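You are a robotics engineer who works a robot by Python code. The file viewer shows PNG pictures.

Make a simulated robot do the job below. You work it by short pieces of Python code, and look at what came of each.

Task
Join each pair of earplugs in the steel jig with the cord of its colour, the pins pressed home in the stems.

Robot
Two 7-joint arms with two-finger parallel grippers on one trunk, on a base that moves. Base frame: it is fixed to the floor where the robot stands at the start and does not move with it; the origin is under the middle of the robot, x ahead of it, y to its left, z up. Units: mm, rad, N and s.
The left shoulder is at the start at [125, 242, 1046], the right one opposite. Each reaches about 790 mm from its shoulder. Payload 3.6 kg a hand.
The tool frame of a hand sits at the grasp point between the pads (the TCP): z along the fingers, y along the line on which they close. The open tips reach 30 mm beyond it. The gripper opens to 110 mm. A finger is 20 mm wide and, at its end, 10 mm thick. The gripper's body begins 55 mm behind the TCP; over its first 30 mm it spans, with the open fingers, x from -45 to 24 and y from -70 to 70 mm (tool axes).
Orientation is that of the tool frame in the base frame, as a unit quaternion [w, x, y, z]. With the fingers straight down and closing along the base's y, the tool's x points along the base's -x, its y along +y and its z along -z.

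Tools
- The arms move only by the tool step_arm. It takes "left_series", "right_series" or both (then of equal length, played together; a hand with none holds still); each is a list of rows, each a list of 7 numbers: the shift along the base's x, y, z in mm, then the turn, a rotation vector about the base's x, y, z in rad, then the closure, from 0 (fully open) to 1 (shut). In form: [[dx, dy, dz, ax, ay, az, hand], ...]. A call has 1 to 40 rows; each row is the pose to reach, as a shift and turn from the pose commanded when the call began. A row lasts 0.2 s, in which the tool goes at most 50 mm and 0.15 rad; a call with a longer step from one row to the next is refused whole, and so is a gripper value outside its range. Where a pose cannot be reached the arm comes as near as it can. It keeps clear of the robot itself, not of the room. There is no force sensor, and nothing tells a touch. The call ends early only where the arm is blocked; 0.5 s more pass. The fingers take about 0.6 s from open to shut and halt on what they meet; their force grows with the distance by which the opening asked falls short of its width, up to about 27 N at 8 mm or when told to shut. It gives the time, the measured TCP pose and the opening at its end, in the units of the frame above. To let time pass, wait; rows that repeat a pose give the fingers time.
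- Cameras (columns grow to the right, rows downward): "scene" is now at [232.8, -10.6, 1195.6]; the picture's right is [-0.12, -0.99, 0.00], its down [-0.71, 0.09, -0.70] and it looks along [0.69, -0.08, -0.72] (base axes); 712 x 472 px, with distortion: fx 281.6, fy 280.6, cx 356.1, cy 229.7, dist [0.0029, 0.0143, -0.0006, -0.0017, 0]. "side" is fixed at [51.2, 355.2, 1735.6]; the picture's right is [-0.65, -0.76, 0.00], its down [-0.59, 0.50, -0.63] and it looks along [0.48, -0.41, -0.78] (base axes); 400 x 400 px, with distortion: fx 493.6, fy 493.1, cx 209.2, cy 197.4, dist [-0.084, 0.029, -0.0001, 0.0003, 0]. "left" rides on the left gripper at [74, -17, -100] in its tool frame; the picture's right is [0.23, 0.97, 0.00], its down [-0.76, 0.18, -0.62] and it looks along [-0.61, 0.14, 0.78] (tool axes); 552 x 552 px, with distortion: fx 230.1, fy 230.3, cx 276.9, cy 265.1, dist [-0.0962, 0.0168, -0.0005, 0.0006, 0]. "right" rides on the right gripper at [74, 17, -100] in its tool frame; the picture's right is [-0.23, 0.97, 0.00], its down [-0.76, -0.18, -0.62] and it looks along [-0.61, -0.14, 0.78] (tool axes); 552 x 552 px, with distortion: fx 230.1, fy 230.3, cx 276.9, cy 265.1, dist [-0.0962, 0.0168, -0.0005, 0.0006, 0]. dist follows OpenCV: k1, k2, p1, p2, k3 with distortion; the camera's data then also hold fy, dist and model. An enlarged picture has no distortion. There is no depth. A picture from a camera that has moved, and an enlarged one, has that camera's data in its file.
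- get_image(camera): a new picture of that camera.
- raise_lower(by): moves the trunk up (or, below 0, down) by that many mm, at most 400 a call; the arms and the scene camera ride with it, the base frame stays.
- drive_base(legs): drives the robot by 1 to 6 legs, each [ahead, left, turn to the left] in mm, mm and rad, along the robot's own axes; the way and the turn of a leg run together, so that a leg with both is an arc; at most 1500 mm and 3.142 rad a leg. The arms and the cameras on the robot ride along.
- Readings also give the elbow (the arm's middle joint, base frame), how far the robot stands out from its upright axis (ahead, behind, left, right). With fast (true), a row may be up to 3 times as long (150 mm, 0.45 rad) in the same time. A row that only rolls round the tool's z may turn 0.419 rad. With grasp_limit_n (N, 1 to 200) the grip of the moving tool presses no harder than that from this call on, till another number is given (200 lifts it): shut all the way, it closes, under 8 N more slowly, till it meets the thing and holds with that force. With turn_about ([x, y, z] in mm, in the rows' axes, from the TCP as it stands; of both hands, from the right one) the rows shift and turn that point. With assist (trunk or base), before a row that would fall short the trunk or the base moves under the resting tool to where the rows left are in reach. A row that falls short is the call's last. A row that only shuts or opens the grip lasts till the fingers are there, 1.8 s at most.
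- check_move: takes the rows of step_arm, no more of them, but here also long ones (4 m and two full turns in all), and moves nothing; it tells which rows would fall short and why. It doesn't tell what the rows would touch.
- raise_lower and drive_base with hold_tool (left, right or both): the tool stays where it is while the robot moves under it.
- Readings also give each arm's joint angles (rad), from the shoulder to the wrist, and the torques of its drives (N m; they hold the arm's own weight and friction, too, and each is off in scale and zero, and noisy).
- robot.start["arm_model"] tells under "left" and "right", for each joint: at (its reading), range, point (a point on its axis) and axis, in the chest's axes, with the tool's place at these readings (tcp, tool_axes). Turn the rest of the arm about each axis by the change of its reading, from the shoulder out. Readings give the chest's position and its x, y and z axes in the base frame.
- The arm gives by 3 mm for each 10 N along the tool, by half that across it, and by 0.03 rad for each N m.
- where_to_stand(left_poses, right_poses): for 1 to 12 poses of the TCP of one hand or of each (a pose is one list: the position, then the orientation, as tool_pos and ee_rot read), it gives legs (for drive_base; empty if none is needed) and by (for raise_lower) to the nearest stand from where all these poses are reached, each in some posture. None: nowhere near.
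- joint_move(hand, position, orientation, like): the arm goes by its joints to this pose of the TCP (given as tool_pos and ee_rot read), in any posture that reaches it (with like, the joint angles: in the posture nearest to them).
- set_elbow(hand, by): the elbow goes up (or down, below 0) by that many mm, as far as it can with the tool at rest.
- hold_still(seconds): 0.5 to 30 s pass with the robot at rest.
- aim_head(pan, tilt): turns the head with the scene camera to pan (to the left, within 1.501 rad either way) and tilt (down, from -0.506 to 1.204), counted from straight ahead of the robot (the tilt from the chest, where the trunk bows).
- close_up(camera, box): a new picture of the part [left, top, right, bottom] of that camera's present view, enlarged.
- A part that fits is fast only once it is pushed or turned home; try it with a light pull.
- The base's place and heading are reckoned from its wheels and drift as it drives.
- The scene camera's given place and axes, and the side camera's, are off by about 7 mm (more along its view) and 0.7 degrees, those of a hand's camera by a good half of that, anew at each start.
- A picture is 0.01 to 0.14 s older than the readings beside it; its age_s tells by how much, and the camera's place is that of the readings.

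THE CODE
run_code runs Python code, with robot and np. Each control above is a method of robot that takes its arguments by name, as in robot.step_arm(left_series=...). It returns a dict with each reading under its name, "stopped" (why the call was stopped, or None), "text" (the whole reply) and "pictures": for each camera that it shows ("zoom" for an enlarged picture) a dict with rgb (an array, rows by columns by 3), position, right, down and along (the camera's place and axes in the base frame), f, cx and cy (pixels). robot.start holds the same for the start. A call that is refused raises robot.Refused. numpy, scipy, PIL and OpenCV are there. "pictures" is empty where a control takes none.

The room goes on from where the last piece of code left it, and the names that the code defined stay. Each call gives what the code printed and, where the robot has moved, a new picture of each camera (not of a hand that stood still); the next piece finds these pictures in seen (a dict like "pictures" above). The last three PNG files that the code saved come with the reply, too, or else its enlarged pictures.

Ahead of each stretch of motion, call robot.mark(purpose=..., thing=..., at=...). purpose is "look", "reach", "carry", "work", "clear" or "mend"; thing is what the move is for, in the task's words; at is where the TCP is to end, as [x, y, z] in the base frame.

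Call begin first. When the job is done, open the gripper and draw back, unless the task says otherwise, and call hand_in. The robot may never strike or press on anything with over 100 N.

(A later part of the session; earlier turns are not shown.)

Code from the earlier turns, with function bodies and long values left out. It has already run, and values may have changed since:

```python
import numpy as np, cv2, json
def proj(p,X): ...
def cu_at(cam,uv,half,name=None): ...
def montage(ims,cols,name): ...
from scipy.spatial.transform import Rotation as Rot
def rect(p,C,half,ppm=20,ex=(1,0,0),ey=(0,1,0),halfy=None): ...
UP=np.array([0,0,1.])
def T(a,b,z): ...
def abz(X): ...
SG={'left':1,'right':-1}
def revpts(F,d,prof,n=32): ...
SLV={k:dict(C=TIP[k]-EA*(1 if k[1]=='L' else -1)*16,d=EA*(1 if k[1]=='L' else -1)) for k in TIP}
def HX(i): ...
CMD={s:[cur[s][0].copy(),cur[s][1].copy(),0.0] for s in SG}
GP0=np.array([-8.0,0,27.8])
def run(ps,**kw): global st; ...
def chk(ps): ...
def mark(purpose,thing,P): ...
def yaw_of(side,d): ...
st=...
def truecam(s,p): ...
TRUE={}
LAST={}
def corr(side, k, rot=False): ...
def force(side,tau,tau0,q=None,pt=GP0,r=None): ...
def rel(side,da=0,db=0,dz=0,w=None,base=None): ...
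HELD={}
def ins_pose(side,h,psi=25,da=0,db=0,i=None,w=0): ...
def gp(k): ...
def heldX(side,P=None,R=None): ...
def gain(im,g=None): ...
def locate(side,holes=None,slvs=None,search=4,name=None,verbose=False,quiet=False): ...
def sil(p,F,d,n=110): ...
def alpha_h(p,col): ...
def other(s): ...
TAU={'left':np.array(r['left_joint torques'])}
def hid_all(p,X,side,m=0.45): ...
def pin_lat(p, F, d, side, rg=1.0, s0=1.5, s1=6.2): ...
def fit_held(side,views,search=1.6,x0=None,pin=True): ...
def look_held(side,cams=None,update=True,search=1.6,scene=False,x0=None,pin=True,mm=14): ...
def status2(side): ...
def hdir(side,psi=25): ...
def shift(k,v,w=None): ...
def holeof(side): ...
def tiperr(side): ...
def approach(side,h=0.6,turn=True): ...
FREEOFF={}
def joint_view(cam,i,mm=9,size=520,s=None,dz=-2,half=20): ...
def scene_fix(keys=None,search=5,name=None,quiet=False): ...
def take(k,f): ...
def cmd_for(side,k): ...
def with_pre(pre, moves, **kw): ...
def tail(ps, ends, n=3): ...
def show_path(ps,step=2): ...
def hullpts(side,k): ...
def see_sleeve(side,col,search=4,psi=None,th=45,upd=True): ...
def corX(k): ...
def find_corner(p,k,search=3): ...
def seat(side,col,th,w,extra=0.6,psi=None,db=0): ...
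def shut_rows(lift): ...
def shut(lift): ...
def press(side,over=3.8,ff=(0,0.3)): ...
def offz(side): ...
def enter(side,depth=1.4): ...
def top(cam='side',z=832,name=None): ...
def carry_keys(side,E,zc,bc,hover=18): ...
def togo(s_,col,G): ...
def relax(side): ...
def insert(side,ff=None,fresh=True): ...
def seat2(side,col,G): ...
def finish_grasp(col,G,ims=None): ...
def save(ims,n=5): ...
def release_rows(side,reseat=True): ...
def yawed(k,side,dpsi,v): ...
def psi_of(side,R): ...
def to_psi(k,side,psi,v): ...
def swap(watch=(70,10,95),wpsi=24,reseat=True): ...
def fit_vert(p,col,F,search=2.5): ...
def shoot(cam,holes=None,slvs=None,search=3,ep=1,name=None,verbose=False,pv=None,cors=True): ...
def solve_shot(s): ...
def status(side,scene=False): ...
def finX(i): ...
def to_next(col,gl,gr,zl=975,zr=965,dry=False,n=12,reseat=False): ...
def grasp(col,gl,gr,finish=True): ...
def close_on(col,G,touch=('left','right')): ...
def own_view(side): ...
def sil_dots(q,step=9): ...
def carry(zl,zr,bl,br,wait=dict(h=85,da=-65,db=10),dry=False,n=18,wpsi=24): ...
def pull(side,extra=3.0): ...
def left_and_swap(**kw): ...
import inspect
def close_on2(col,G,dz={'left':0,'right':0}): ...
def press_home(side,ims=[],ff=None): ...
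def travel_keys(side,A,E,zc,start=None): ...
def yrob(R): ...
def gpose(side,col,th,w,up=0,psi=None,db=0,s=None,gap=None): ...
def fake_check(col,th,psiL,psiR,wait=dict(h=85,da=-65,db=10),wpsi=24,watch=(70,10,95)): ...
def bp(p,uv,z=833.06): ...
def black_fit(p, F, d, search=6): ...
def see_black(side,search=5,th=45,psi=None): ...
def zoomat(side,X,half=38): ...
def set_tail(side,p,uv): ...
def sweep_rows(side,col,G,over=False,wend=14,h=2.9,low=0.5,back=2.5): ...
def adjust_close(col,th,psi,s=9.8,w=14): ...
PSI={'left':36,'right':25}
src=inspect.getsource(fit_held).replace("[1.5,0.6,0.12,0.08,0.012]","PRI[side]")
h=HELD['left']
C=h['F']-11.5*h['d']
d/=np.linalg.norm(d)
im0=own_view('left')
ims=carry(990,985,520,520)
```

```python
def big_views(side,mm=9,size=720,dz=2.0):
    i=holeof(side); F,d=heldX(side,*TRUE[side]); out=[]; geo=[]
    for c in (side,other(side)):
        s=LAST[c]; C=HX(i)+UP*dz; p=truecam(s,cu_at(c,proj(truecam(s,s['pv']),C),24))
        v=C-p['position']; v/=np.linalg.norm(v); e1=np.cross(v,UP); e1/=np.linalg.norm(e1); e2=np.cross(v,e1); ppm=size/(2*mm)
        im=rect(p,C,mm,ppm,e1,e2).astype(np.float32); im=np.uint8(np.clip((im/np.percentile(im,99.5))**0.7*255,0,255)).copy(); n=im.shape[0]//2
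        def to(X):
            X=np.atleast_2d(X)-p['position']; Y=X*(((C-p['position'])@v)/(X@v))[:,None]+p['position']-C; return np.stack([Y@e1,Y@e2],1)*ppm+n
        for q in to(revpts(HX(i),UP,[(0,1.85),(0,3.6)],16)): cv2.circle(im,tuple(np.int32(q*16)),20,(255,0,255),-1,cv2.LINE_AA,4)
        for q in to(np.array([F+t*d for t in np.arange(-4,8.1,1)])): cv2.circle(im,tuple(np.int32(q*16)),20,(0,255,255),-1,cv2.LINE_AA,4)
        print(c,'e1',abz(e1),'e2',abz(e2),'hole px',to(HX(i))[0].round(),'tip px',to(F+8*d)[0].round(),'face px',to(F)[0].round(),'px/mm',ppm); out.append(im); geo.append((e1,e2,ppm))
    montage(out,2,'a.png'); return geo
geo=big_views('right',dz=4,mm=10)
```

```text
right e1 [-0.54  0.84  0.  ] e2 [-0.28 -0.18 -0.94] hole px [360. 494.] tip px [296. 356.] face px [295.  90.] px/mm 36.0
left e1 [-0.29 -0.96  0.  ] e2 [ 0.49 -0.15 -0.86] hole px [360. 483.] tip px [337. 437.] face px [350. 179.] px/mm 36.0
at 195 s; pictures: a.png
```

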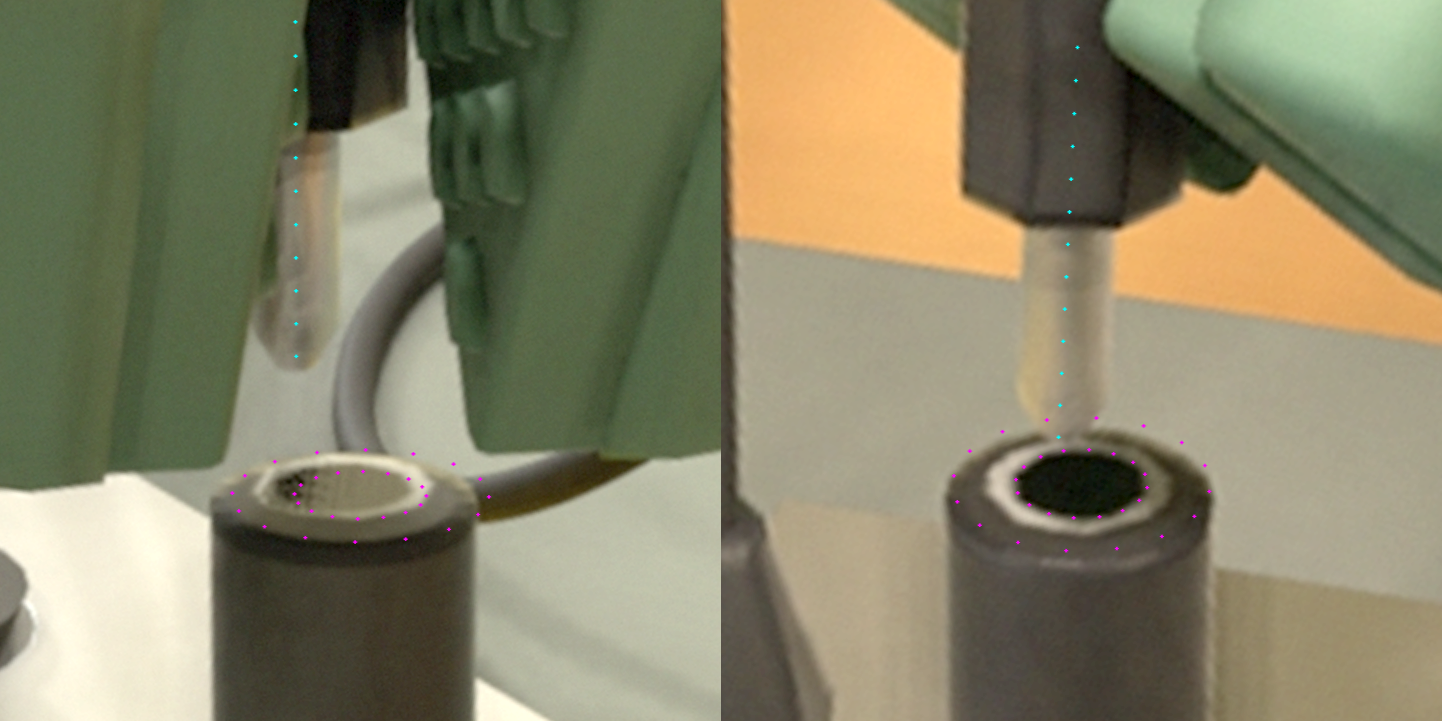

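```python
def direct(geo,hr,tr,hl,tl):
    A=[];b=[]
    for (e1,e2,ppm),h,t in zip(geo,(hr,hl),(tr,tl)):
        A+=[abz(e1),abz(e2)*0.5]; b+=[(t[0]-h[0])/ppm,(t[1]-h[1]-3)/ppm*0.5]
    x=np.linalg.lstsq(np.array(A),np.array(b),rcond=None)[0]; print('tip - hole (direct)',x,'res',np.array(A)@x-b); return x
e=direct(geo,(343,487),(296,370),(360,483),(341,441))
side='right'; F,d=heldX(side,*TRUE[side]); w=np.cross(d,-UP); P,R,h=CMD[side]; tipt=HELD[side]['F']+8*HELD[side]['d']
mark('work','right pin of the black cord into its stem',ins_pose(side,-8.7,psi=PSI[side])[0])
rows=[]
for t,tz in((0.4,0.05),(0.8,0.4),(1,1)):
    R2=Rot.from_rotvec(w*t).as_matrix()@R; rows.append((P+R@tipt-R2@tipt+T(-e[0]*t,-e[1]*t,-(e[2]-0.9)*tz),R2,h))
print(chk({side:rows})); r=run({side:rows}); print(force(side,r['right_joint torques'],TAU[side])[0])
ims=status('right'); geo=big_views('right',dz=3,mm=10)
```

```text
tip - hole (direct) [ 2.26 -0.12  2.82] res [-0.01  0.03 -0.01 -0.03]
every row is in reach
right t 195.8 err [-0.58 -1.79  0.51] [-1.  7. -3.] w 5.0 q [ 1.04  1.59 -1.38  2.08  2.2  -0.72 -0.87]
[-0.59 -0.84  1.29]
right ['matNR', 's15', 's14'] tip point [-477.58  365.35  879.21] - cmd [ 0.75 -1.46  0.99] [-4.  7. -6.] sd [0.15 0.18 0.24] chi 5.0
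left ['s14'] tip point [-377.56  376.48  969.09] - cmd [-1.56  1.1  -1.51] [-0. -0.  3.] sd [0.44 0.36 0.43] chi 1.0
right in hand: along 0.22 out 0.13 y 0.05 pitch 0.005 yaw 0.000 pts [4, 59] pin [(np.float64(0.02), 1, 0.07), (np.float64(-0.0), 2, 0.12)]
   tip - hole [-0.74 -0.25  1.16] lean (a,b) [-7.  0.] theta 48.3
right e1 [-0.53  0.85  0.  ] e2 [-0.32 -0.2  -0.92] hole px [360. 459.] tip px [366. 432.] face px [365. 161.] px/mm 36.0
left e1 [-0.29 -0.96  0.  ] e2 [ 0.49 -0.15 -0.86] hole px [360. 452.] tip px [376. 405.] face px [376. 157.] px/mm 36.0
at 196 s; pictures: scene, right, side, a.png
```

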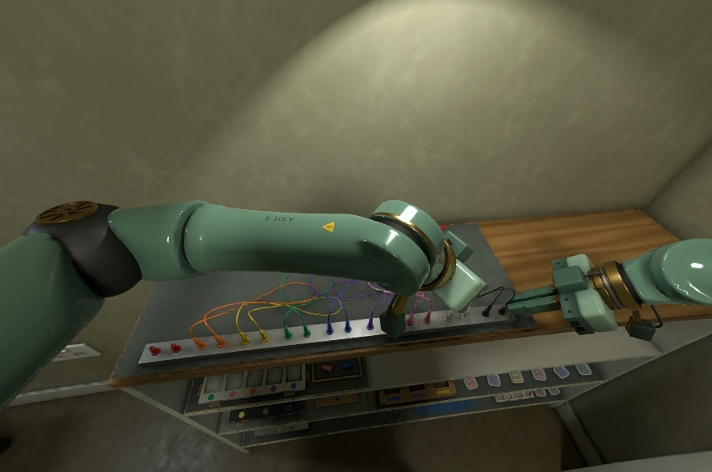

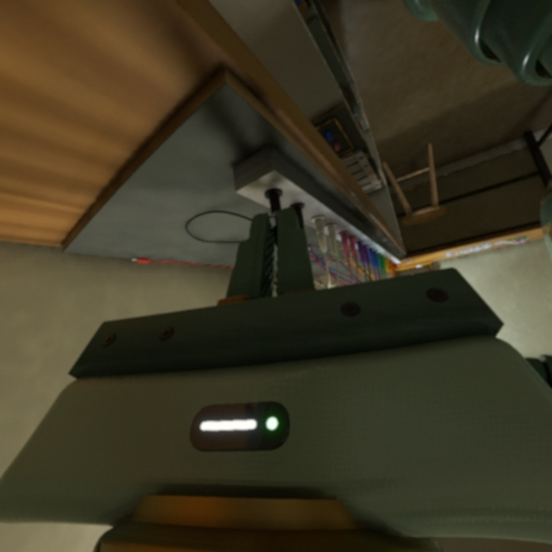

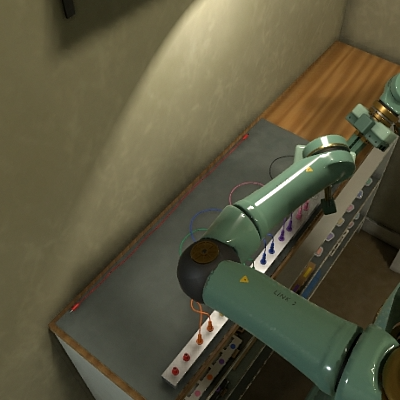

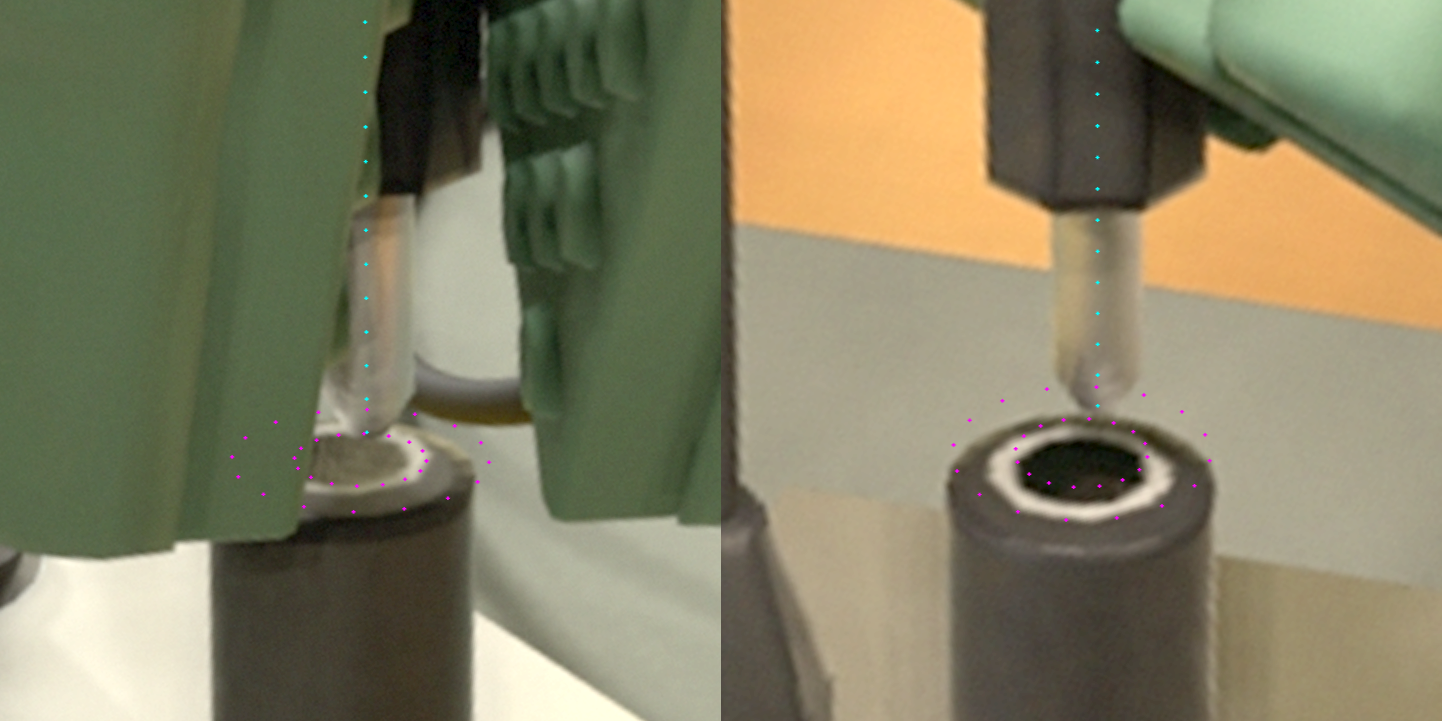

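```python
e=direct(geo,(342,460),(368,438),(361,469),(377,411))
TAU['right']=np.array(st['right_joint torques'])
k=rel('right',-e[0],-e[1]+0.1,0); z=e[2]+1.4+0.8
r=run({'right':[shift(k,-UP*z*t) for t in(0.05,0.3,0.7,1)]}); print(force('right',r['right_joint torques'],TAU['right'])[0])
ims=status('right'); geo=big_views('right',dz=2,mm=10)
```

```text
tip - hole (direct) [-1.4  -0.03  1.22] res [-0.01  0.02 -0.01 -0.02]
right t 197.0 err [-0.86 -2.39  1.33] [-4. 13. -8.] w 5.0 q [ 1.03  1.58 -1.38  2.07  2.19 -0.71 -0.88]
[0.76 1.18 1.2 ]
right ['matNR', 's15'] tip point [-476.29  365.29  876.21] - cmd [ 0.63 -1.65  1.41] [-5.  9. -7.] sd [0.19 0.21 0.3 ] chi 10.9
left ['s14'] tip point [-377.46  376.39  969.11] - cmd [-1.45  1.01 -1.49] [-0. -0.  3.] sd [0.44 0.36 0.43] chi 1.0
right in hand: along 0.04 out -0.22 y -0.04 pitch 0.006 yaw -0.002 pts [4, 57] pin [(np.float64(0.0), 1, 0.08), (np.float64(-0.0), 2, 0.1)]
   tip - hole [ 0.66 -0.18 -1.89] lean (a,b) [-11.   1.] theta 47.9
right e1 [-0.53  0.85  0.  ] e2 [-0.31 -0.2  -0.93] hole px [360. 427.] tip px [342. 482.] face px [340. 214.] px/mm 36.0
left e1 [-0.29 -0.96  0.  ] e2 [ 0.49 -0.15 -0.86] hole px [360. 422.] tip px [359. 492.] face px [358. 246.] px/mm 36.0
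at 197 s; pictures: scene, right, side, a.png
```

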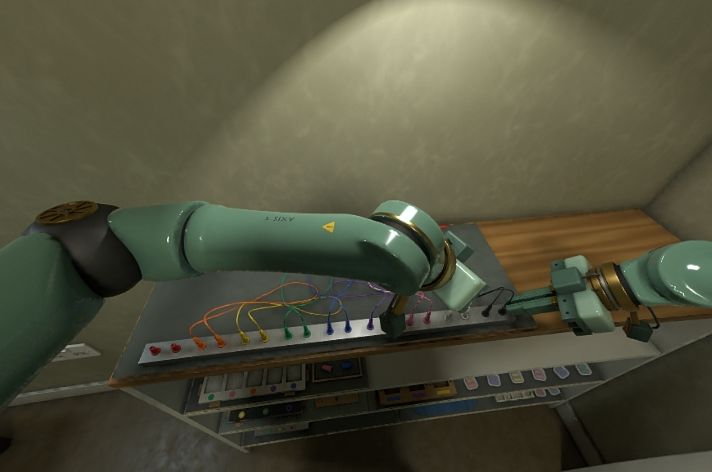

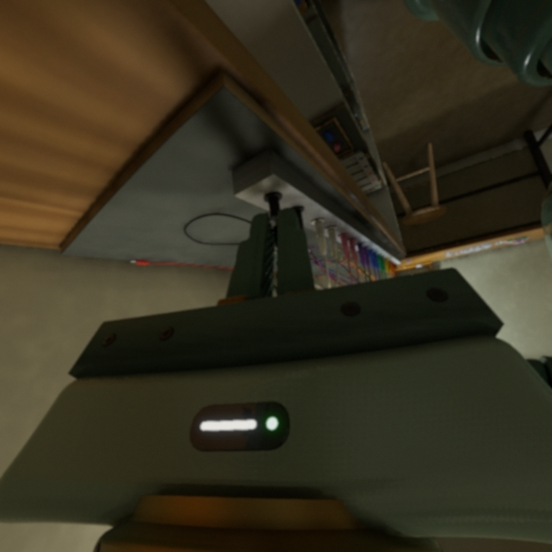

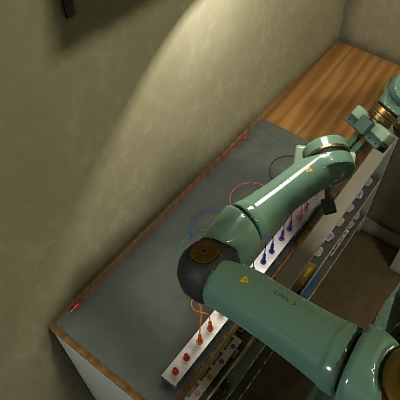

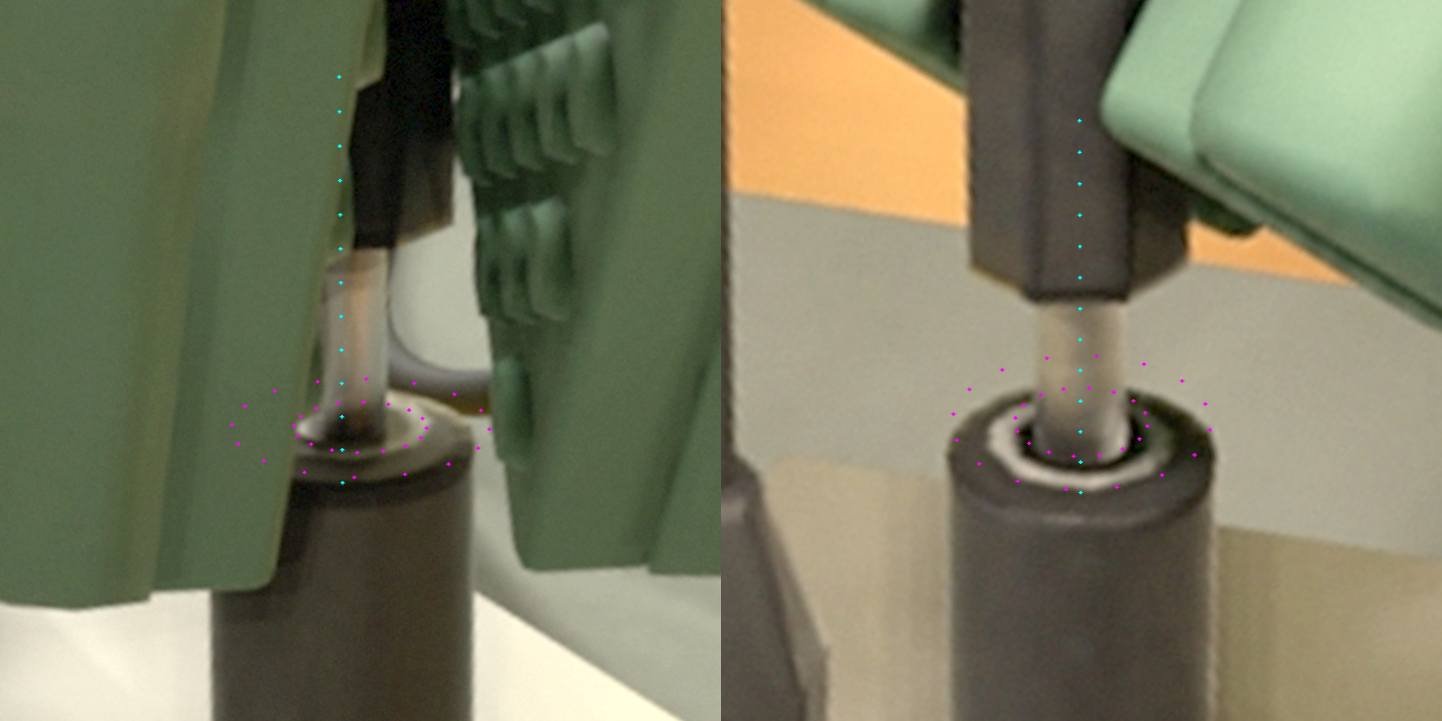

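```python
side='right'; FREEOFF[side]=offz(side)[2]-0.3; z=8.9-1.85+4.2
r=run({side:[rel(side,0,0.6*t,-z*t) for t in(0.15,0.35,0.55,0.75,0.9,1)]}); print('   force',force(side,r[side+'_joint torques'],TAU[side])[0])
ims=status2(side); print('deflection',offz(side)[2]-FREEOFF[side]); geo=big_views('right',dz=0,mm=8)
```

```text
right t 198.4 err [-0.22 -2.65  5.58] [-9. 17. -6.] w 5.0 q [ 1.02  1.57 -1.39  2.05  2.2  -0.68 -0.91]
   force [ 0.19 -1.05  9.47]
right ['matNR', 's15'] tip point [-476.14  365.75  869.  ] - cmd [ 0.78 -1.78  5.45] [-9. 14. -7.] sd [0.23 0.23 0.33] chi 11.5
   tip - hole [ 0.89  0.34 -9.1 ]
deflection 4.341914800394352
right e1 [-0.53  0.85  0.  ] e2 [-0.28 -0.18 -0.94] hole px [360. 360.] tip px [352. 722.] face px [349. 392.] px/mm 45.0
left e1 [-0.29 -0.96  0.  ] e2 [ 0.5  -0.15 -0.85] hole px [360. 360.] tip px [334. 722.] face px [334. 421.] px/mm 45.0
at 198 s; pictures: scene, right, side, a.png
```

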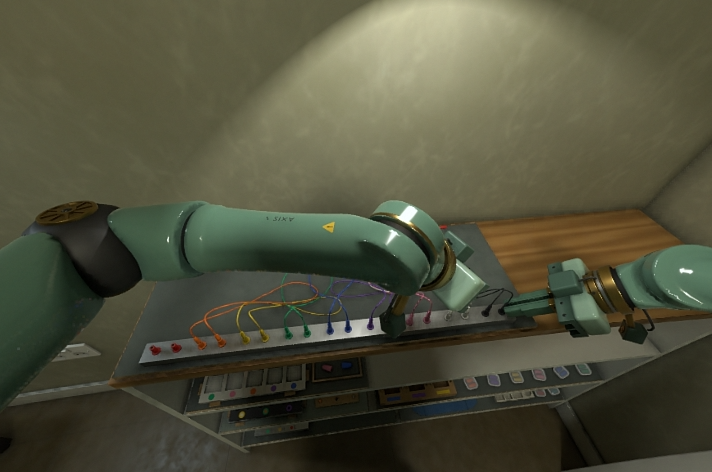

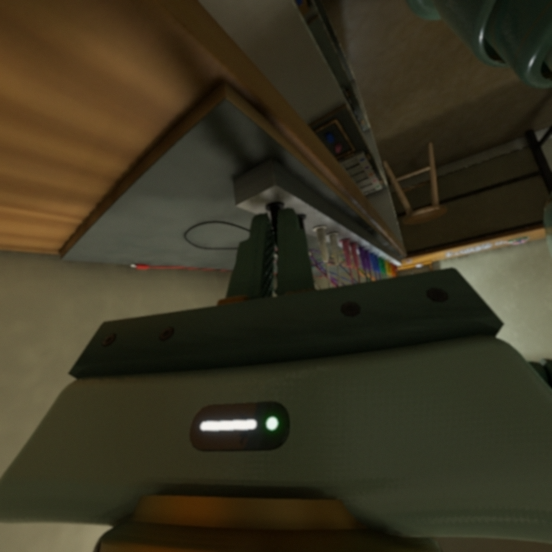

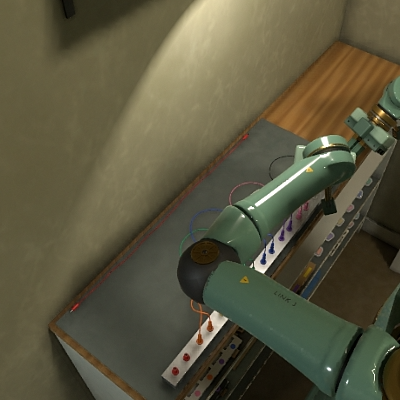

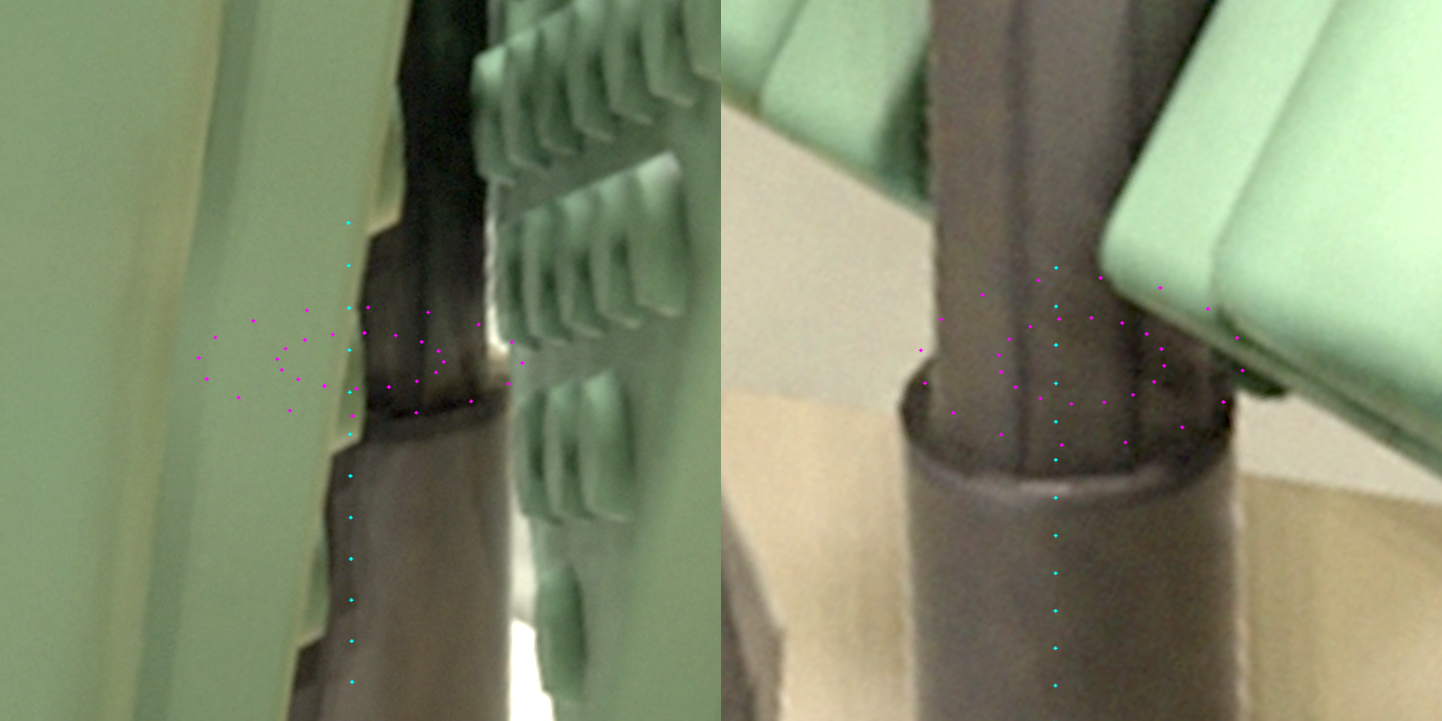

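```python
ok,ims=pull('right',2.1); print(ok)
def jv(cam,i,mm=6,size=480,g=0.6):
    s=LAST[cam]; C=HX(i); p=truecam(s,cu_at(cam,proj(truecam(s,s['pv']),C),20))
    v=C-p['position']; v/=np.linalg.norm(v); e1=np.cross(v,UP); e1/=np.linalg.norm(e1); e2=np.cross(v,e1)
    im=rect(p,C,mm,size/(2*mm),e1,e2).astype(np.float32); im=np.uint8(np.clip((im/np.percentile(im,99.5))**g*255,0,255)).copy()
    cv2.putText(im,'%s %d'%(cam,i),(5,20),cv2.FONT_HERSHEY_SIMPLEX,0.6,(0,255,255),1); return im
montage([jv('left',17),jv('left',16),jv('right',17)],3,'a.png')
```

```text
right t 199.3 err [-0.97 -1.07 -0.76] [ 2.  6. -5.] w 5.0 q [ 1.02  1.57 -1.38  2.06  2.18 -0.7  -0.87]
right ['matNR', 's15'] tip point [-476.49  365.42  870.02] - cmd [ 0.44 -2.11  0.03] [ 1.  7. -5.] sd [0.26 0.24 0.38] chi 21.5
   tip - hole [ 0.43 -0.13 -8.07]
   pull force [ 1.85  1.02 -6.62] rose by 1.03
False
at 199 s; pictures: scene, side, a.png
```

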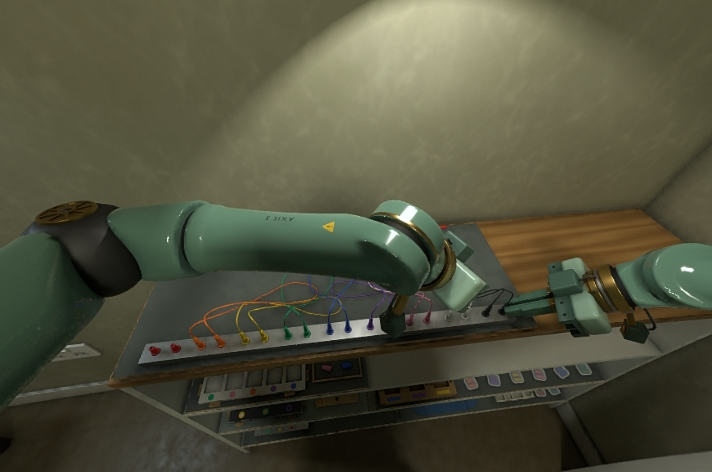

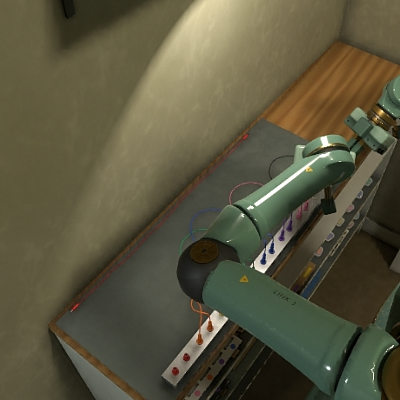

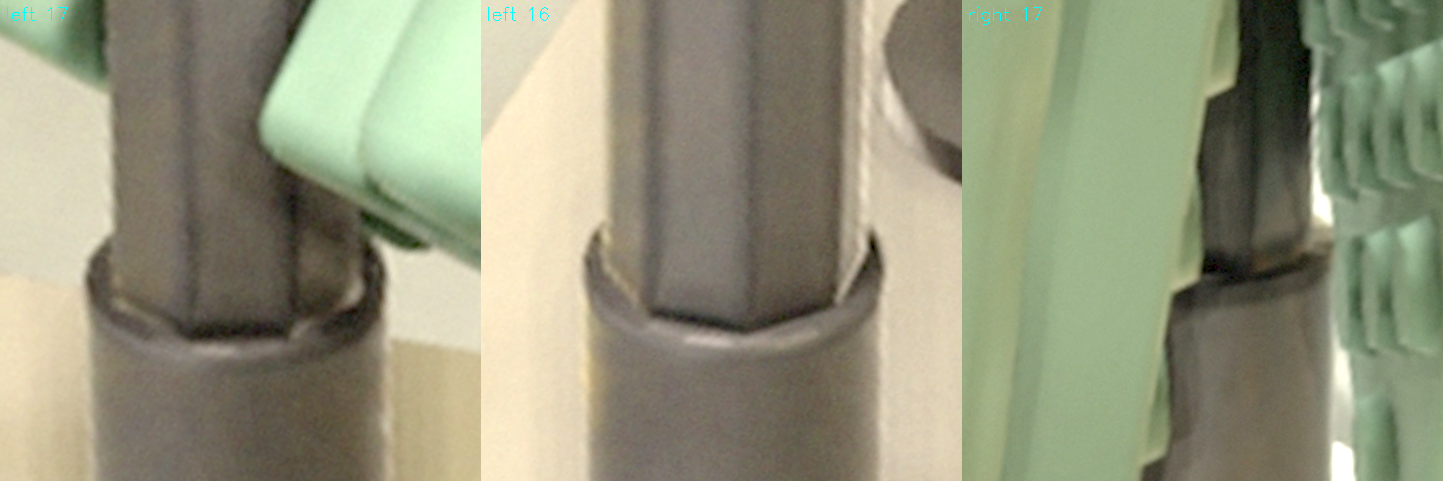

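```python
def release_rows(side,reseat=True):
    z=offz(side)[2]-FREEOFF[side]+min(0,-8.7-tiperr(side)[2]); n0=rel(side,0,0,z+0.5)
    return ([rel(side,0,0,z*0.8),rel(side,0,0,z-2.6),rel(side,0,0,z-3.9),rel(side,0,0,z-3.9)] if reseat else [])+[n0,shift(n0,[0,0,0],12)]
src=inspect.getsource(travel_keys).replace("T(SG[side]*26,18,zc-18-a0[2])","T(SG[side]*(26 if sg==SG[side] else 4),18,zc-18-a0[2])"); exec(src)
out=scene_fix([('red','L'),('red','R')],name='a.png')
print(offz('right')[2]-FREEOFF['right'],tiperr('right'))
gl=dict(th=45,w=84,up=10,psi=5,gap=1.5,s=13); gr=dict(gl)
to_next('red',gl,gr,zl=990,zr=985,reseat=True,dry=True)
```

```text
scene [0, 1, 'matFR', 'matNR', 'matNL'] [-0.06  0.05 -0.28] chi 2.6
('red', 'L') moved [1.68 4.21] yaw 1.5 inl 33
('red', 'R') moved [ 0.13 -0.37] yaw 0.2 inl 75
-1.0819604412529997 [ 0.43 -0.13 -8.07]
25 every row is in reach max b {'left': np.float64(629.3), 'right': np.float64(630.4)}
0 (array([-376.,  375.,  971.]), 'maxb', np.float64(408.0)) (array([-477.,  368.,  869.]), 'maxb', np.float64(401.0))
3 (array([-376.,  375.,  971.]), 'maxb', np.float64(408.0)) (array([-477.,  368.,  864.]), 'maxb', np.float64(401.0))
6 (array([-360.,  381.,  974.]), 'maxb', np.float64(415.0)) (array([-487.,  363.,  882.]), 'maxb', np.float64(397.0))
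9 (array([-246.,  419.,  987.]), 'maxb', np.float64(462.0)) (array([-489.,  392.,  969.]), 'maxb', np.float64(432.0))
12 (array([-126.,  461.,  990.]), 'maxb', np.float64(513.0)) (array([-478.,  437.,  974.]), 'maxb', np.float64(485.0))
15 (array([  7., 507., 980.]), 'maxb', np.float64(562.0)) (array([-467.,  482.,  975.]), 'maxb', np.float64(535.0))
18 (array([115., 550., 949.]), 'maxb', np.float64(606.0)) (array([-457.,  534.,  936.]), 'maxb', np.float64(589.0))
21 (array([146., 573., 868.]), 'maxb', np.float64(629.0)) (array([-451.,  574.,  867.]), 'maxb', np.float64(630.0))
24 (array([146., 573., 843.]), 'maxb', np.float64(629.0)) (array([-451.,  574.,  842.]), 'maxb', np.float64(630.0))
at 199 s; pictures: scene, side, a.png
```

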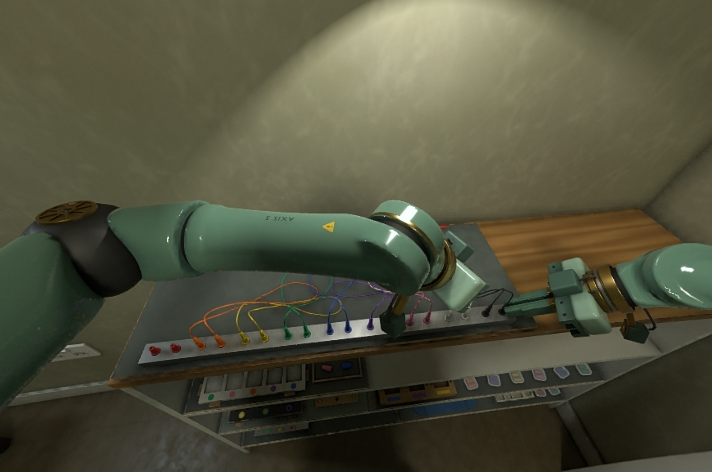

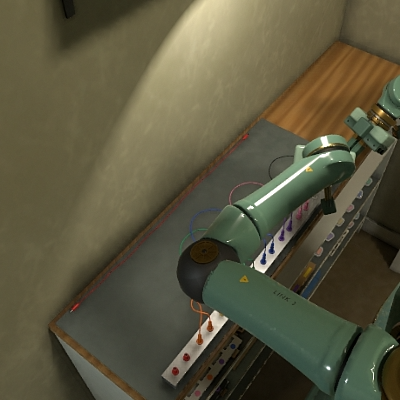

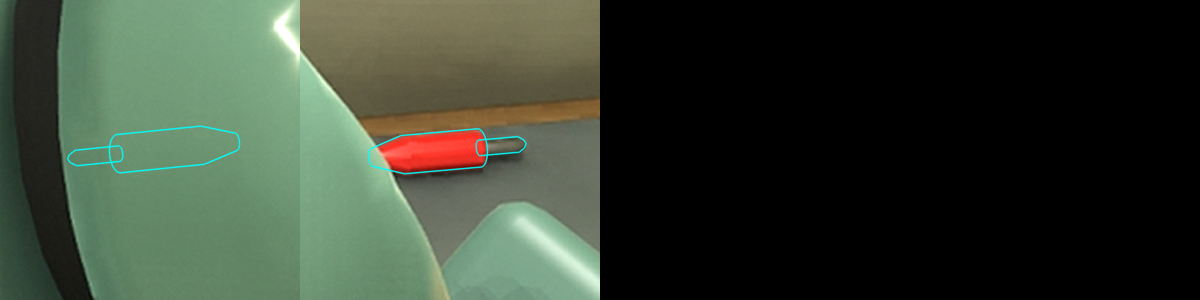

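```python
gl=dict(th=45,w=84,up=13,psi=5,gap=-0.5,s=13); gr=dict(gl)
ims=to_next('red',gl,gr,zl=990,zr=985,reseat=True); montage(ims,2,'a.png')
```

```text
25 every row is in reach max b {'left': np.float64(627.3), 'right': np.float64(628.4)}
left t 204.7 err [-0.67 -1.58 -0.6 ] [-4.  1. -2.] w 84.5 q [ 1.6   0.33 -1.97  1.05  1.75 -2.01 -0.15]
right t 204.7 err [-0.84 -1.02 -1.18] [-1.  8. -1.] w 84.1 q [ 1.44  0.29 -1.64  1.01  1.63 -2.27 -0.06]
left ['matFL'] tip point [145.64 570.25 845.18] - cmd [-0.22 -0.73 -1.3 ] [-5.  1.  3.] sd [0.3  0.27 0.51] chi 15.3
   ('red', 'L') moved [-0.1  -0.64] yaw -0.1 inl 82
   to go [  0.19  39.29 -12.2 ]
right ['matFR'] tip point [-450.84  570.52  845.26] - cmd [ 0.34 -1.59  0.28] [-3. 10.  2.] sd [0.39 0.28 0.46] chi 10.9
   ('red', 'R') moved [-0.21 -0.85] yaw -0.1 inl 82
   to go [ -1.43  38.96 -12.28]
at 205 s; pictures: scene, right, left, side, a.png
```

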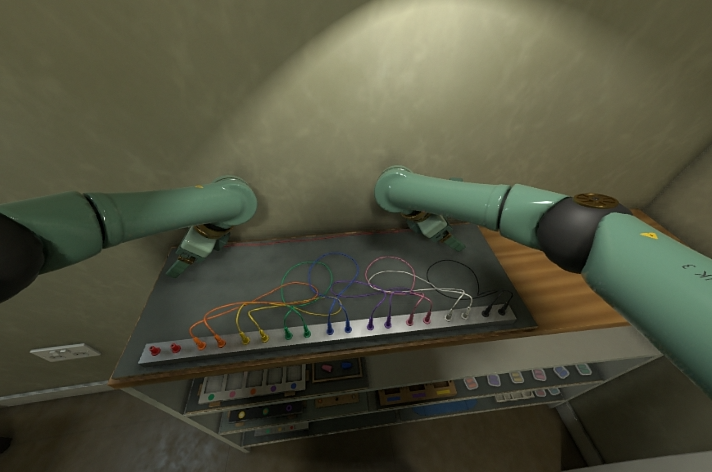

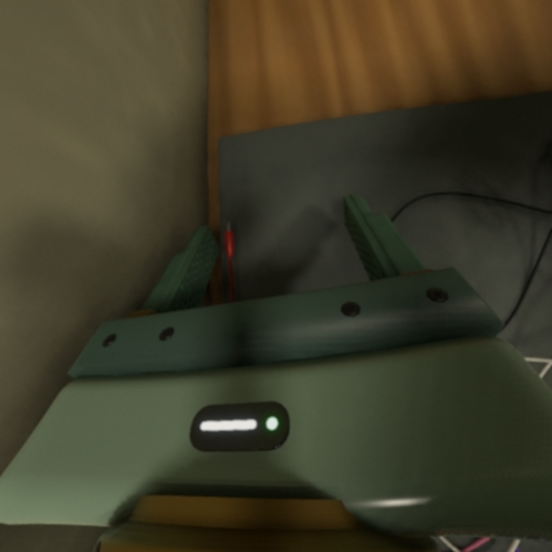

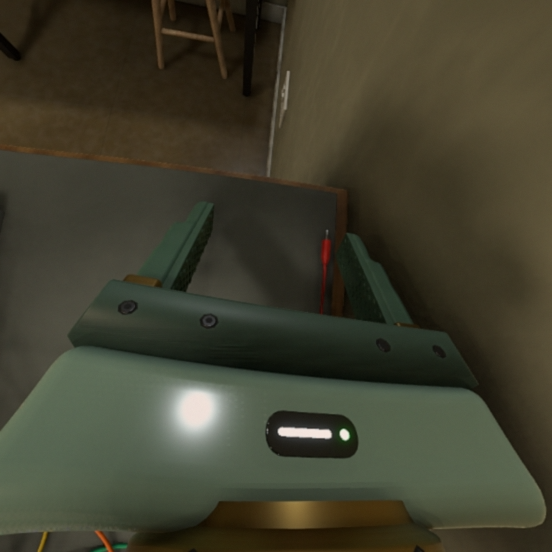

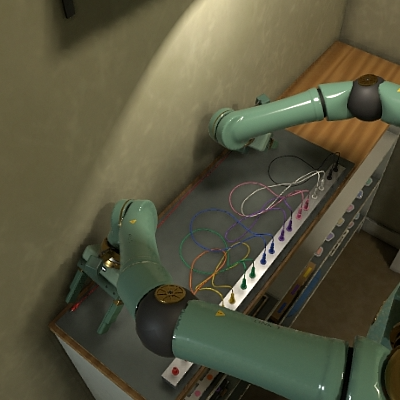

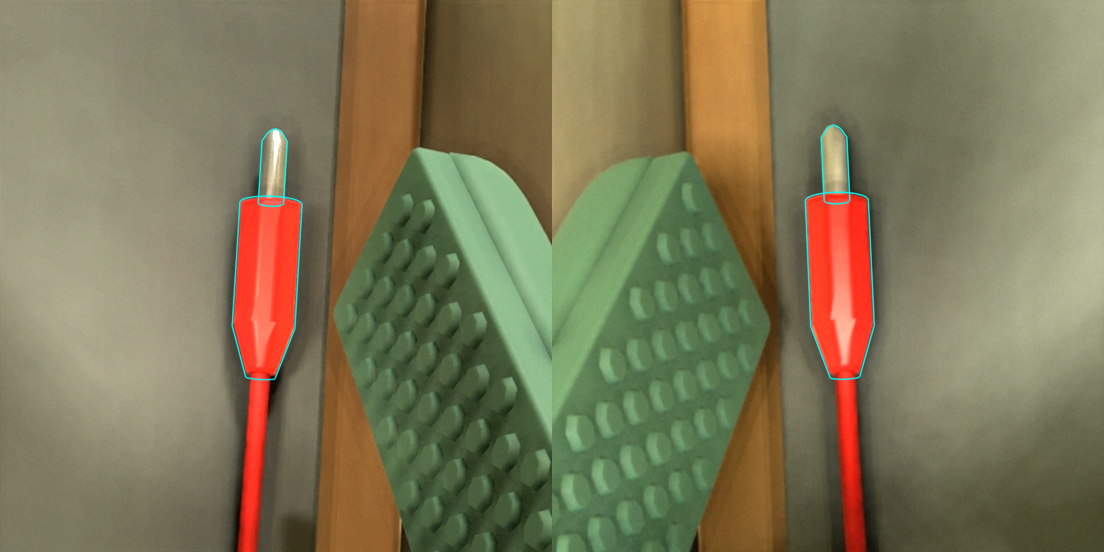

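```python
P,R=TRUE['right']; w=st['right_width']/2
for nm,y in(('near inner',w),('near outer',w+10.5),('far inner',-w),('far outer',-w-10.5)):
    print(nm,abz(P+R@np.array([-10,y*np.sign(yrob(R)@R[:,1]),30])))
pz=zoomat('right',T(-445,520,831),70); im=gain(pz['rgb']).copy()
def grid(im,p,z=830.9,A=range(-500,-380,20),B=range(480,570,20)):
    for a in A:
        for b in B:
            q=proj(p,T(a,b,z)); cv2.circle(im,tuple(np.int32(q)),2,(0,255,255),-1); cv2.putText(im,'%d,%d'%(a,b),tuple(np.int32(q)+[3,-3]),cv2.FONT_HERSHEY_SIMPLEX,0.33,(255,255,0),1)
grid(im,pz)
out=scene_fix([]); s=LAST['scene']; p2=truecam(s,cu_at('scene',proj(truecam(s,s['pv']),T(-440,520,831)),45)); im2=gain(p2['rgb']).copy(); grid(im2,p2)
montage([im,cv2.resize(im2,(int(im2.shape[1]*552/im2.shape[0]),552))],2,'a.png')
```

```text
near inner [-454.83  528.66  842.34]
near outer [-455.8   518.2   842.35]
far inner [-447.12  612.4   842.24]
far outer [-446.16  622.86  842.22]
scene [0, 1, 'matFL', 'matNR', 'matNL'] [-0.27  0.19  0.94] chi 40.3
at 205 s; pictures: a.png
```

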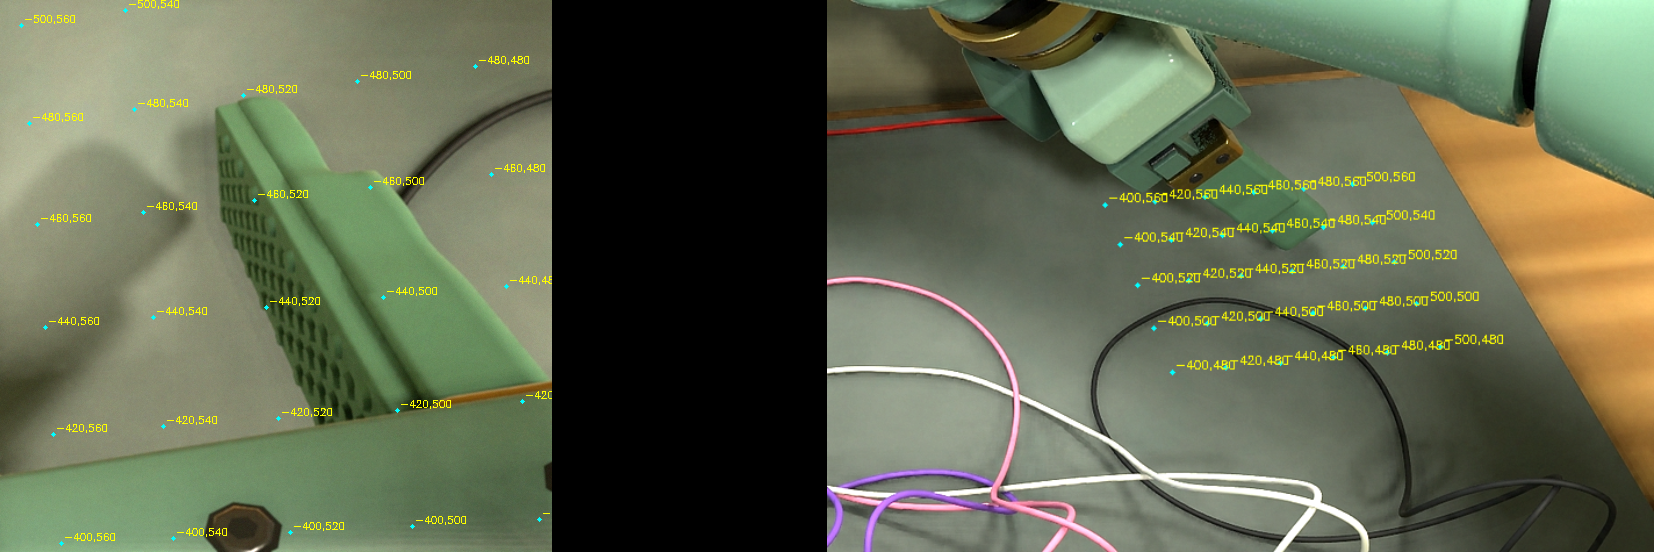

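```python
def sweep_rows2(side,col,G,wend=15,low=0.5,back=1.5,along=6.3):
    k=corr(side,gpose(side,col,G['th'],G['w'],psi=G['psi'],gap=G['gap'],s=G['s']),rot=True); k=(k[0],k[1],CMD[side][2]); z0=(gp(CMD[side])-gp(k))[2]; y=yrob(k[1]); W=G['w']; lag=0.3 if side=='left' else 1.0
    bk=-k[1][:,2]*[1,1,0]; bk/=np.linalg.norm(bk)
    ws=np.linspace(W,wend,int(np.ceil((W-wend)/10))+1)[1:]; n=len(ws)
    R=[shift(k,UP*z) for z in(z0*0.85,z0*0.55,z0*0.25,low+0.8-lag,low-lag)]
    for i,w in enumerate(ws):
        t=(i+1)/n; R.append(shift(k,UP*(low-lag)+y*back*t+bk*along*t**1.5,w))
    return R
G={'left':dict(gl,gap=1.6),'right':dict(gr,gap=1.6)}
ps={s_:sweep_rows2(s_,'red',G[s_]) for s_ in SG}
for s_ in SG: print(s_,[(abz(gp(p)).round(1).tolist(),round((1-p[2])*110,1)) for p in ps[s_]], max(np.array([abz(x) for x in hullpts(s_,p)]).max(0)[1] for p in ps[s_]))
t=chk(ps); print(t)
if 'every row' in t:
    mark('reach','ends of the red cord',ps['right'][-1][0]); r=run(ps); ims=[]
    for s_ in SG:
        print(s_,'force',force(s_,r[s_+'_joint torques'],TAU[s_])[0])
        locate(s_,None,[]); P,R=TRUE[s_]; v=SLV['red',s_[0].upper()]
        g=P+R@GP0; v['C']=np.r_[(g-yrob(R)*1.2)[:2],833.06]; an=np.radians(15)*SG[s_]; v['d']=Rot.from_rotvec(UP*an).as_matrix()@v['d']
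        ims.append(see_sleeve(s_,'red',search=5,psi=2)); print('   yaw',yaw_of(s_,v['d']),'at',abz(v['C']))
    montage(ims,2,'a.png')
```

```text
left [([145.3, 573.3, 844.7], 84.0), ([145.3, 573.3, 841.0], 84.0), ([145.3, 573.3, 837.3], 84.0), ([145.3, 573.3, 835.3], 84.0), ([145.3, 573.3, 834.5], 84.0), ([145.0, 573.0, 834.5], 74.1), ([144.4, 572.8, 834.5], 64.3), ([143.6, 572.5, 834.5], 54.4), ([142.7, 572.2, 834.5], 44.6), ([141.6, 571.9, 834.5], 34.7), ([140.4, 571.6, 834.5], 24.9), ([139.2, 571.2, 834.5], 15.0)] 629.6350140266768
right [([-451.8, 574.1, 843.1], 84.0), ([-451.8, 574.1, 839.5], 84.0), ([-451.8, 574.1, 835.8], 84.0), ([-451.8, 574.1, 833.0], 84.0), ([-451.8, 574.1, 832.2], 84.0), ([-451.5, 573.8, 832.2], 74.1), ([-450.9, 573.5, 832.2], 64.3), ([-450.1, 573.3, 832.2], 54.4), ([-449.2, 573.0, 832.2], 44.6), ([-448.2, 572.7, 832.2], 34.7), ([-447.0, 572.4, 832.2], 24.9), ([-445.7, 572.0, 832.2], 15.0)] 630.3955720516973
every row is in reach
left t 208.2 err [ 0.01 -0.1  -1.32] [-1.  1. -1.] w 14.4 q [ 1.57  0.3  -1.97  1.    1.72 -1.99 -0.17]
right t 208.2 err [-1.1  -1.07  1.31] [-2. 13. -5.] w 15.0 q [ 1.42  0.26 -1.64  0.97  1.6  -2.24 -0.08]
left force [0.82 0.73 2.1 ]
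left ['matFL'] tip point [138.83 570.97 832.27] - cmd [-0.32 -0.26 -2.22] [-5.  3. -4.] sd [0.32 0.27 0.49] chi 1.8
left ['matFL'] tip point [138.8  570.95 832.3 ] - cmd [-0.35 -0.29 -2.19] [-5.  3. -4.] sd [0.32 0.27 0.49] chi 1.8
   ('red', 'L') moved [ 4.81 -0.45] yaw -6.3 inl 81
   to go [3.59 0.92 0.68]
   yaw -8.713036089664904 at [143.53 571.72 833.06]
right force [-0.18  0.26 -0.42]
right ['matFR'] tip point [-445.55  569.71  833.23] - cmd [ 0.15 -2.33  1.02] [-4. 13. -2.] sd [0.4  0.28 0.44] chi 1.3
right ['matFR'] tip point [-445.55  569.72  833.24] - cmd [ 0.15 -2.32  1.02] [-4. 13. -2.] sd [0.4  0.28 0.44] chi 1.3
   ('red', 'R') moved [-1.19 -2.35] yaw -8.3 inl 64
   to go [-0.03 -0.78 -0.26]
   yaw -23.185316199952787 at [-446.64  568.56  833.06]
at 209 s; pictures: scene, right, left, side, a.png
```

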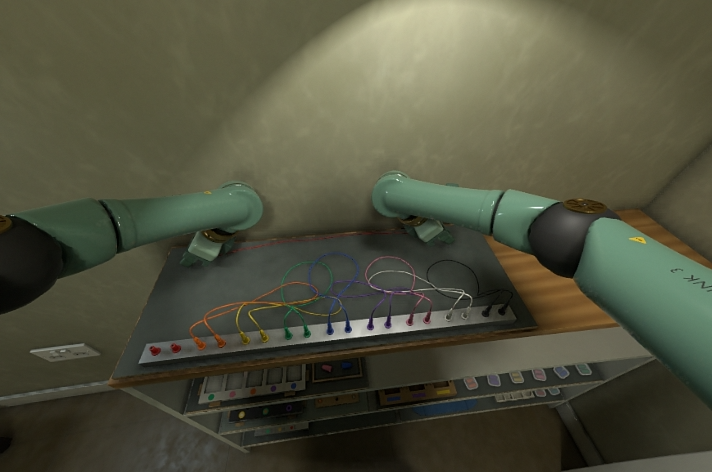

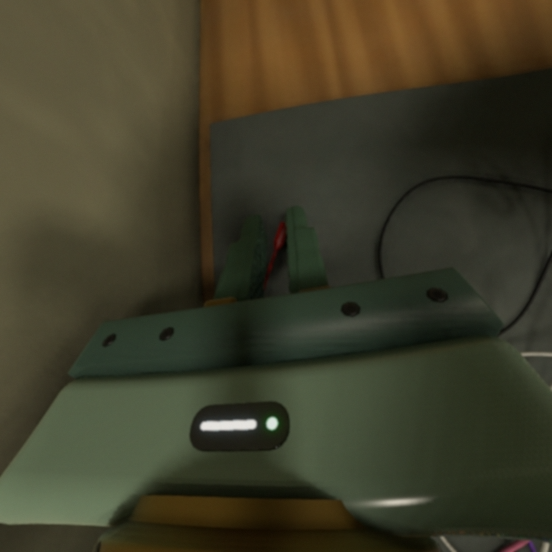

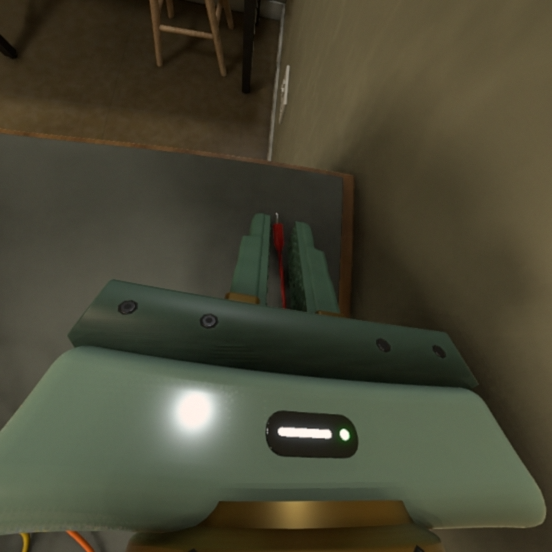

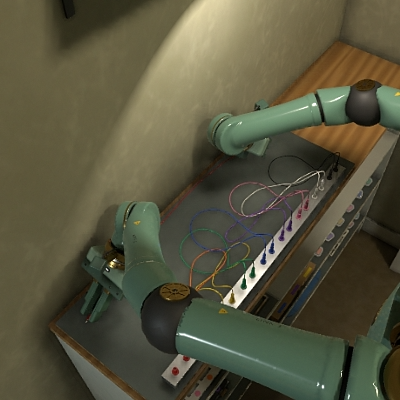

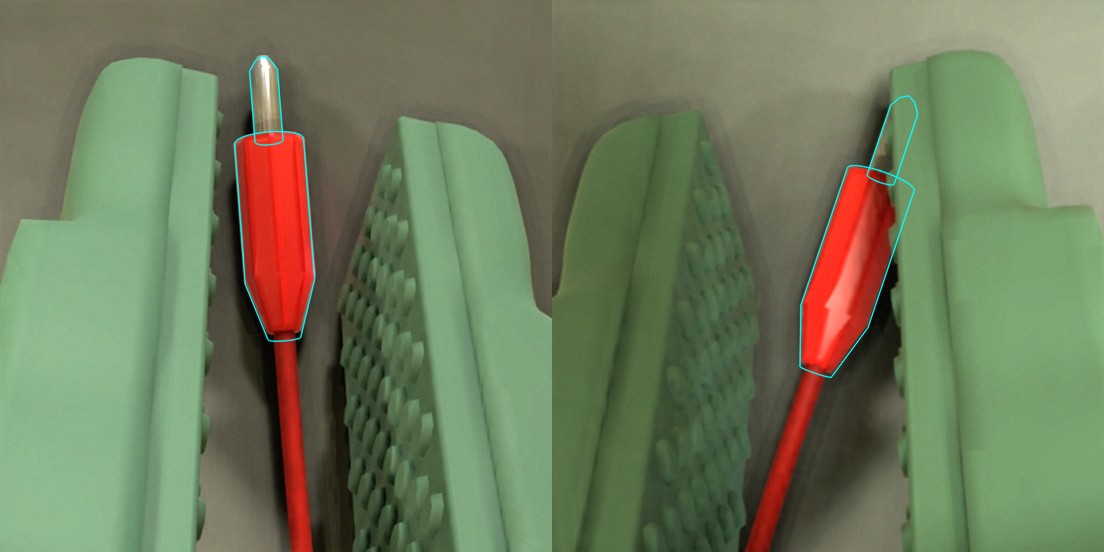

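```python
src=inspect.getsource(adjust_close).replace("kt=gpose(s_,col,th,w,psi=psi,s=s)","kt=gpose(s_,col,th,w,psi=psi[s_],s=s[s_])"); exec(src)
print(adjust_close('red',45,{'left':2,'right':0.5},{'left':9.5,'right':10.0}))
montage([own_view('left'),own_view('right')],2,'a.png')
```

```text
left shift [3.1  0.99 0.68] max b 626.6552488416718
right shift [ 0.89 -0.38 -0.26] max b 625.0269271529501
left t 210.2 err [-0.52 -0.12 -0.16] [-1. -1.  1.] w 5.1 q [ 1.55  0.27 -1.96  0.92  1.76 -2.01 -0.17]
right t 210.2 err [-0.6  -2.14  2.87] [-1. 13. -5.] w 5.2 q [ 1.41  0.21 -1.63  0.87  1.63 -2.26 -0.05]
left force [-0.42  0.04  1.48]
left held F [-1.14  0.   34.55] theta 45.0
right force [ 0.55 -0.08  4.56]
right held F [-0.86  0.   34.83] theta 45.0
True
at 210 s; pictures: scene, right, left, side, a.png
```

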